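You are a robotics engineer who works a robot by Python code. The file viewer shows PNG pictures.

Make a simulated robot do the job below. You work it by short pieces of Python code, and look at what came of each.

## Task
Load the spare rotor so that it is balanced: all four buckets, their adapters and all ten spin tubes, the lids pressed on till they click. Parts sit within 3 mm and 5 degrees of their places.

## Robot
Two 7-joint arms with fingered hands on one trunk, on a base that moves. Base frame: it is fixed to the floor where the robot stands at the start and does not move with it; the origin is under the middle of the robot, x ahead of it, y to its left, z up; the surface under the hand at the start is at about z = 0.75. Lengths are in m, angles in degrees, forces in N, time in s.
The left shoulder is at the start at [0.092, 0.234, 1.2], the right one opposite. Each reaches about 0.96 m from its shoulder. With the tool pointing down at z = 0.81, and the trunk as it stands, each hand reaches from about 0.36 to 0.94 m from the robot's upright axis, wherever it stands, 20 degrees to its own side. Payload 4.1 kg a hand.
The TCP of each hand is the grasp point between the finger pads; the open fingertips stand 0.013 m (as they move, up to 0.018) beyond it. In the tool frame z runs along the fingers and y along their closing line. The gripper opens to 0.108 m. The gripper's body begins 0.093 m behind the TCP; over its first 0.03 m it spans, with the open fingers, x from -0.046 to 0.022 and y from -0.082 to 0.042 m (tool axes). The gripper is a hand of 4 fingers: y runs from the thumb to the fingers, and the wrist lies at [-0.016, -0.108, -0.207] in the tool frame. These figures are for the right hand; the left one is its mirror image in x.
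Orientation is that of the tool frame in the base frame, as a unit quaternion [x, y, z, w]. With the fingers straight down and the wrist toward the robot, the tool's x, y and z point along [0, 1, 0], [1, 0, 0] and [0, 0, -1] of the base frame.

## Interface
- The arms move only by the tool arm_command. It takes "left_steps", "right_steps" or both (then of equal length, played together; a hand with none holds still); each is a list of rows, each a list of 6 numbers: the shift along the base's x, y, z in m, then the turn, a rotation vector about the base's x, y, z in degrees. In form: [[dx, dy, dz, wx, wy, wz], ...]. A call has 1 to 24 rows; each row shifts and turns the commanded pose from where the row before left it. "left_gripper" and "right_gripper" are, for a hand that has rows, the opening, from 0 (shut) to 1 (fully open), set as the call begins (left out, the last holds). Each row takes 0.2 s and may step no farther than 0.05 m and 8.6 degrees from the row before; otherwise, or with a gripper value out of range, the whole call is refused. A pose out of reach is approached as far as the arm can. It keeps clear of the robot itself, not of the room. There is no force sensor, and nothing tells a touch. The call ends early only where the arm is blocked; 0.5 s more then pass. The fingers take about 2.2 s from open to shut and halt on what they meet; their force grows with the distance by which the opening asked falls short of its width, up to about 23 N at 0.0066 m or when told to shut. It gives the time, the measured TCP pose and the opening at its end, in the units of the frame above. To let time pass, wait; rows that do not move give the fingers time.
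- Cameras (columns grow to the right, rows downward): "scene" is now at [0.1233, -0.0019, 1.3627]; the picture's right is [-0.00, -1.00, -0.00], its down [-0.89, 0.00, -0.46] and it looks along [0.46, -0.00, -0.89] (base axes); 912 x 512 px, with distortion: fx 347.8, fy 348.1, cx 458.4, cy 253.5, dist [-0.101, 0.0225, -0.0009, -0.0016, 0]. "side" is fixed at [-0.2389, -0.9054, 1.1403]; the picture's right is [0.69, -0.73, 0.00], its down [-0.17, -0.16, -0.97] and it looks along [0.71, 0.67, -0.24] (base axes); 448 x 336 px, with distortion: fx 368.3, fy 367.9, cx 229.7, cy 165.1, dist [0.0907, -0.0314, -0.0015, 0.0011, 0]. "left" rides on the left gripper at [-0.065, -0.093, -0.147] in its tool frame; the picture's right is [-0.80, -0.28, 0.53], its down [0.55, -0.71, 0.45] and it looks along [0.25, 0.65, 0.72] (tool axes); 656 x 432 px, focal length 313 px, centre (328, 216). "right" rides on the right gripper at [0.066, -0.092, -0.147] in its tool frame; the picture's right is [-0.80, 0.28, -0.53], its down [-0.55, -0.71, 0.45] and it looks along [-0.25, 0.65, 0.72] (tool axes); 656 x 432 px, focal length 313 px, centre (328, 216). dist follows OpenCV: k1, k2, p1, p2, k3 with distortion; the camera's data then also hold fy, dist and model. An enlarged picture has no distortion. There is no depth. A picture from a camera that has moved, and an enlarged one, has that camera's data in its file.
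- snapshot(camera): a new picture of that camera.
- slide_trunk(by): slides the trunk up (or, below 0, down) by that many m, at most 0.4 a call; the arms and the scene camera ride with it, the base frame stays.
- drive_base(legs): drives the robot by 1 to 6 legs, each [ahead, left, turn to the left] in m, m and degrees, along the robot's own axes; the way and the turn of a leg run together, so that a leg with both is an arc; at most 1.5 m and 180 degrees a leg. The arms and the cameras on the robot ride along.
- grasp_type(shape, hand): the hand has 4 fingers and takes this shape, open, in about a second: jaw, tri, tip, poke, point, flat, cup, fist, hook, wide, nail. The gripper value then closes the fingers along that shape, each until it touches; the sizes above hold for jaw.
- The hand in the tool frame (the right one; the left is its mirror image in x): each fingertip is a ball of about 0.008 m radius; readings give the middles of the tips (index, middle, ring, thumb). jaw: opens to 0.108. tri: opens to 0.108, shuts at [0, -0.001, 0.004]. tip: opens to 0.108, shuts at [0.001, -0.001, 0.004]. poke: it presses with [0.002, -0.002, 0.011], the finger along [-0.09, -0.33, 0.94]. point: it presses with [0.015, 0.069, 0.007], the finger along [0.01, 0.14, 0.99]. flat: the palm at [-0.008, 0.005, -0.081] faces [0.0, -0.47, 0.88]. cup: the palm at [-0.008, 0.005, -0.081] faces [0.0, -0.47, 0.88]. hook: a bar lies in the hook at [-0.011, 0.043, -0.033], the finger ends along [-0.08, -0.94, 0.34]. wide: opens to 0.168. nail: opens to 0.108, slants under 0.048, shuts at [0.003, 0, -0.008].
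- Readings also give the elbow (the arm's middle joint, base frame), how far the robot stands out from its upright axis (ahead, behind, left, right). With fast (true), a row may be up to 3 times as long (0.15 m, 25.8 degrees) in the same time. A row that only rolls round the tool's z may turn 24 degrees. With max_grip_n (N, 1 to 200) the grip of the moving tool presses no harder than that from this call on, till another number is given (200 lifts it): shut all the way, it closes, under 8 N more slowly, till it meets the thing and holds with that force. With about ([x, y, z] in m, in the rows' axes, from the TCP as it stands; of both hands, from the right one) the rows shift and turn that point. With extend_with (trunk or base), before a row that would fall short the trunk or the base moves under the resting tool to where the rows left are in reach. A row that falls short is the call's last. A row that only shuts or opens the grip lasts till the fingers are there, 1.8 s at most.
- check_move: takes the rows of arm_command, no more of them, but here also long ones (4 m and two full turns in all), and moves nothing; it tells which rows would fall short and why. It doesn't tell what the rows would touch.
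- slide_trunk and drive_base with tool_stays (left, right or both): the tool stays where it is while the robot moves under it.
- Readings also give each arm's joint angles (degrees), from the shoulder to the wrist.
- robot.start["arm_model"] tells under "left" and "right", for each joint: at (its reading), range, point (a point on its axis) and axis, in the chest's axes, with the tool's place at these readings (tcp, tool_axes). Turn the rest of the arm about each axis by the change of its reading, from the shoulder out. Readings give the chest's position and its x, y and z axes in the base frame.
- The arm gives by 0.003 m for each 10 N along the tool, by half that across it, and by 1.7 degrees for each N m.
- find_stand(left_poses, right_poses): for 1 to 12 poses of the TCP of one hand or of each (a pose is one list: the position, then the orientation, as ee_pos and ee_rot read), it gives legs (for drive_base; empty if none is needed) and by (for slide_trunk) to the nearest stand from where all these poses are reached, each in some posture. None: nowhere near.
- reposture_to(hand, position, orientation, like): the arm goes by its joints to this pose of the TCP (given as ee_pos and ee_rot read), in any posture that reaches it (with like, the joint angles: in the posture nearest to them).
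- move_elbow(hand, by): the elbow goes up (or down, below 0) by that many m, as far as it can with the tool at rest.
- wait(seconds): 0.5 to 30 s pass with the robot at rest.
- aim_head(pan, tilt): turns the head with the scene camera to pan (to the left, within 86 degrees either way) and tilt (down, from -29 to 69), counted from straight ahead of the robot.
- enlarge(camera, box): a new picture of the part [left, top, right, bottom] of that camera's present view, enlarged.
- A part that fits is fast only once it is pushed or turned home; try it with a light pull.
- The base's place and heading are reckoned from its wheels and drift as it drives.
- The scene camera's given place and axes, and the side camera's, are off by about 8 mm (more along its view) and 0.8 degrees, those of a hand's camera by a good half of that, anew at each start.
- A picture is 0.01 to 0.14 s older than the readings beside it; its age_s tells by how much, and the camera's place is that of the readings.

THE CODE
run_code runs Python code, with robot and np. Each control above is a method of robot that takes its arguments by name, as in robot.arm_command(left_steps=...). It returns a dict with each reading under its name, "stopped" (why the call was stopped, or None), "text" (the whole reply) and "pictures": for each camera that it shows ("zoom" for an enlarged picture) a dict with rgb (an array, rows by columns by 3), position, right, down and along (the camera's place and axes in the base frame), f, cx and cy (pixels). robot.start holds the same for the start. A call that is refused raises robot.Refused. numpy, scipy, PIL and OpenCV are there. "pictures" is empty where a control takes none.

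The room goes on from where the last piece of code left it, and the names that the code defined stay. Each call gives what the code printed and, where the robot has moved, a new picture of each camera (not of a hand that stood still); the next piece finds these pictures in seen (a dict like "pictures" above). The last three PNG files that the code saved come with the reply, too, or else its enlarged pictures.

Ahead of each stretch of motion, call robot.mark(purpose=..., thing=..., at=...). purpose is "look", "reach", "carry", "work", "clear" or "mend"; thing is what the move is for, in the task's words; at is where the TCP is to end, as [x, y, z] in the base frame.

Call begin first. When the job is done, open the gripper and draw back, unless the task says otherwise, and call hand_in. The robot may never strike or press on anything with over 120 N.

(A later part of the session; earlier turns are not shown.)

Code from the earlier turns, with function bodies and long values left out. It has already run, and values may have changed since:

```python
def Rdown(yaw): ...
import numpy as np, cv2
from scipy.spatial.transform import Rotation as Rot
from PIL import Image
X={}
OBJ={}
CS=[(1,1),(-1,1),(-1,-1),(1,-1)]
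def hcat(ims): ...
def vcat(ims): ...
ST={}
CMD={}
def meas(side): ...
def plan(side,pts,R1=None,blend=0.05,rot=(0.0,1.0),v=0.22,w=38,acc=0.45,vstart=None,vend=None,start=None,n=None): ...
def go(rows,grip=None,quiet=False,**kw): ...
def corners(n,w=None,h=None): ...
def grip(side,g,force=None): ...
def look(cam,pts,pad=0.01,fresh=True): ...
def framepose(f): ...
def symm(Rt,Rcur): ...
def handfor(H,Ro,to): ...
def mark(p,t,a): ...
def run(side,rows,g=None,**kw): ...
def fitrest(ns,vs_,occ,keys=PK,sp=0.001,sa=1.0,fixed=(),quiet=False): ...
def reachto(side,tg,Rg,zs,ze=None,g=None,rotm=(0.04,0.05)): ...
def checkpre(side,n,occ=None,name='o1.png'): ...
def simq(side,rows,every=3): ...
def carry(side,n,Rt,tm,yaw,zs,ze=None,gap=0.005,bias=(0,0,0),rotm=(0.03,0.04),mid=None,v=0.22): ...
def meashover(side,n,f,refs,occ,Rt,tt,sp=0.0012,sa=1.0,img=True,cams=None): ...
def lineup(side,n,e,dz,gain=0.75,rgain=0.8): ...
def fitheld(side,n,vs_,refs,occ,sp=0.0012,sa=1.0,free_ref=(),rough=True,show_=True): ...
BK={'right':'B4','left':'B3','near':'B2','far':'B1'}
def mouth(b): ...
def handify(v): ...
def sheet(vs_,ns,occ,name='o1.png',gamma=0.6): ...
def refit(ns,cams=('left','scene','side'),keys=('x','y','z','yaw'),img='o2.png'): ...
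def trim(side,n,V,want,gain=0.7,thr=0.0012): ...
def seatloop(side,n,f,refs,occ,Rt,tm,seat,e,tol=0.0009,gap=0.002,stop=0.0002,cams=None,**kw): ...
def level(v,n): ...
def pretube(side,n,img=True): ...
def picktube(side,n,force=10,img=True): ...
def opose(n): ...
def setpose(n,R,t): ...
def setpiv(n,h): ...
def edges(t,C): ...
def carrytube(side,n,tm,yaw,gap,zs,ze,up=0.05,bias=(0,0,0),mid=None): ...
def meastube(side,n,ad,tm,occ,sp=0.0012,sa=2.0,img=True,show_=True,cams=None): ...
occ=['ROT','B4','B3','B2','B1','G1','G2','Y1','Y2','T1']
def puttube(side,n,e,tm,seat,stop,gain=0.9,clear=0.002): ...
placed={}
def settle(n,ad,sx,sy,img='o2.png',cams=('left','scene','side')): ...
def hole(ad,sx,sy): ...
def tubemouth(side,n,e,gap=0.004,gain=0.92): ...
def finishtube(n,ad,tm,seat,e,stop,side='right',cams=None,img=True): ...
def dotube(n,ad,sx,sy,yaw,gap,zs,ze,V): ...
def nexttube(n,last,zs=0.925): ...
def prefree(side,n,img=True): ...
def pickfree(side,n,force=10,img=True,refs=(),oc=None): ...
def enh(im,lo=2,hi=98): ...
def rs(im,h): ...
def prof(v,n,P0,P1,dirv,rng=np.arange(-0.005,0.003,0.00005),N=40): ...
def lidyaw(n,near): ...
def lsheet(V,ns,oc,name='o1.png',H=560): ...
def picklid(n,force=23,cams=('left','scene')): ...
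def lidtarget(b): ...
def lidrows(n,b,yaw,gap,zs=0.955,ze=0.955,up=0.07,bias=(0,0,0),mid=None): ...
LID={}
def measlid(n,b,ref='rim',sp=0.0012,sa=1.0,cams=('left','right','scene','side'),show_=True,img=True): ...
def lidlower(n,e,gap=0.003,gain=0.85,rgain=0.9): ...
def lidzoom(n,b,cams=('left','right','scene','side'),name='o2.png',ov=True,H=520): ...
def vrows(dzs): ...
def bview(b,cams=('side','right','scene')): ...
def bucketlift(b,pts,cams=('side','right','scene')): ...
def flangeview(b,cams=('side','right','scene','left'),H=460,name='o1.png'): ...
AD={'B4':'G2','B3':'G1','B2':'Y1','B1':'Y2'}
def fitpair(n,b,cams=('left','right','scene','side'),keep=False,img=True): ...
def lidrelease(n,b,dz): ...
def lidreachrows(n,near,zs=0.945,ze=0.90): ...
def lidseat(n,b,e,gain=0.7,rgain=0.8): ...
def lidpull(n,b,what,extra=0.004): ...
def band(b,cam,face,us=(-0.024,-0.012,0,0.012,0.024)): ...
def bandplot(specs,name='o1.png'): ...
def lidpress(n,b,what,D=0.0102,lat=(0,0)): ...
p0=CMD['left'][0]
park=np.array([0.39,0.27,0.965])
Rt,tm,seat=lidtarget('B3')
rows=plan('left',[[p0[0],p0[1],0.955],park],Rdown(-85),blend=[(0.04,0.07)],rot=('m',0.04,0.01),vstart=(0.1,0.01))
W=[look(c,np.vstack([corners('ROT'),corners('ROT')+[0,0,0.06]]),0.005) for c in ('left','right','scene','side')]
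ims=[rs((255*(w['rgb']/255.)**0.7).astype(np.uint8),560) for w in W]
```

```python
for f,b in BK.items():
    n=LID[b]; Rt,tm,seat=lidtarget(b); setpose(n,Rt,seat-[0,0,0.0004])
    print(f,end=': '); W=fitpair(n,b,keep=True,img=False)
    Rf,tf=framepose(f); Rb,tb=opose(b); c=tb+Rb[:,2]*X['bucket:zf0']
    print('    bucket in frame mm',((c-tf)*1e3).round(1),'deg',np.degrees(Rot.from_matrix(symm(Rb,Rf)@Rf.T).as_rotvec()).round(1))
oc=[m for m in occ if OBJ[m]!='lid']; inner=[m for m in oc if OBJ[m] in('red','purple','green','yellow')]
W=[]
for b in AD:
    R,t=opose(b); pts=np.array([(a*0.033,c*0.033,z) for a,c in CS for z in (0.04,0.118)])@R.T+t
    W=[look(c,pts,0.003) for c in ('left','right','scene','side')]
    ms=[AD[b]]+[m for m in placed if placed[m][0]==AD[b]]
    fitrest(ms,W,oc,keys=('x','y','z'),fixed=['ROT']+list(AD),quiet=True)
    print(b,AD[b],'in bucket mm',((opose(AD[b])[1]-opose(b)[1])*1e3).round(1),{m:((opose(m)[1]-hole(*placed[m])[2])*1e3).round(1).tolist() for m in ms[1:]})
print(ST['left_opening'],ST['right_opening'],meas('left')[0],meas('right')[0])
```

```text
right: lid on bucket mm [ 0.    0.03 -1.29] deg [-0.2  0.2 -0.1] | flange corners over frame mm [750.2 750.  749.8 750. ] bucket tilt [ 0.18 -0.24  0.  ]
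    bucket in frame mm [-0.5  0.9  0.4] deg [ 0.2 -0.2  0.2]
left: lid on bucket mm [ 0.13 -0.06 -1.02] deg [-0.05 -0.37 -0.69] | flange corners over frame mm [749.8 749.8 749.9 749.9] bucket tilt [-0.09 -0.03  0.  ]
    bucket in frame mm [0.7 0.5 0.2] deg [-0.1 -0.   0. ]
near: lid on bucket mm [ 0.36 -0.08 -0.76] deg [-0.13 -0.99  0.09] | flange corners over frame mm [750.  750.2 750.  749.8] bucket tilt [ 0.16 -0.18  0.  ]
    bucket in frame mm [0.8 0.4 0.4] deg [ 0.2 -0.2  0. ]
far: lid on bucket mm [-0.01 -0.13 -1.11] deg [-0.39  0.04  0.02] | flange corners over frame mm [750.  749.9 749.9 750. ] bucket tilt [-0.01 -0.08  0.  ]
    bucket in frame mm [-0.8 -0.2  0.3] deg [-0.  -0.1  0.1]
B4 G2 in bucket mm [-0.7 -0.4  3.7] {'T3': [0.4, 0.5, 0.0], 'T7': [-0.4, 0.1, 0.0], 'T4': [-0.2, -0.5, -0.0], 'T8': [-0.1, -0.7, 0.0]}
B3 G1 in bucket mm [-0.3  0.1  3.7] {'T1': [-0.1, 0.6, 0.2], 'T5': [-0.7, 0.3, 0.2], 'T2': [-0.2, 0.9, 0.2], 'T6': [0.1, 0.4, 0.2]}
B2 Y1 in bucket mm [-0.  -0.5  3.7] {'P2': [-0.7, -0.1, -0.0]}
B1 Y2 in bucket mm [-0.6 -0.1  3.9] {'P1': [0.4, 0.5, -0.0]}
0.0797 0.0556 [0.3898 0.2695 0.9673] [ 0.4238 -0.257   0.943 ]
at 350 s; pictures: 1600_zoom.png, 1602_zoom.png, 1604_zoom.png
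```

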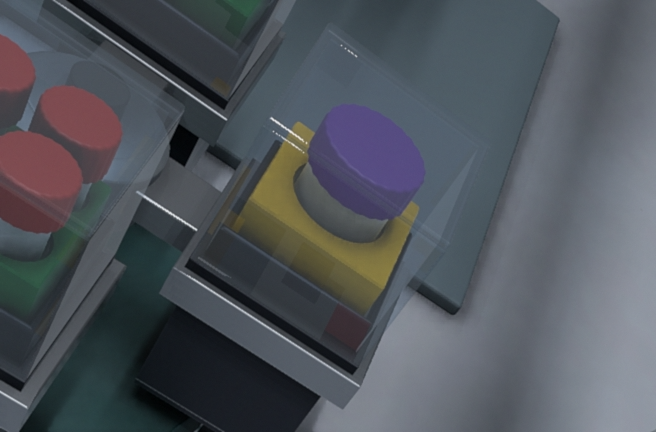

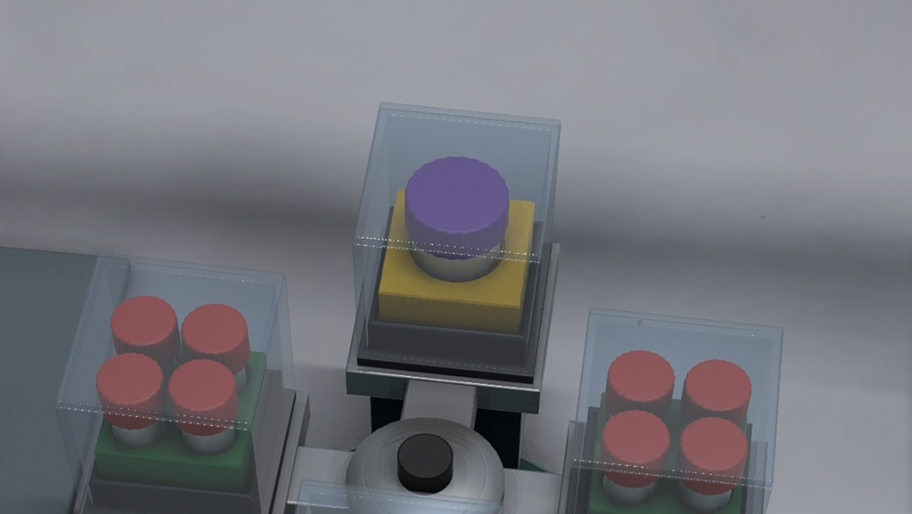

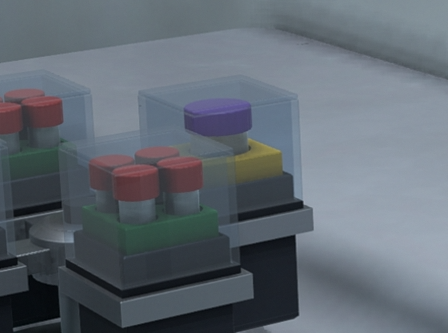

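Request:
hand_in()

```text
Handed in.
```

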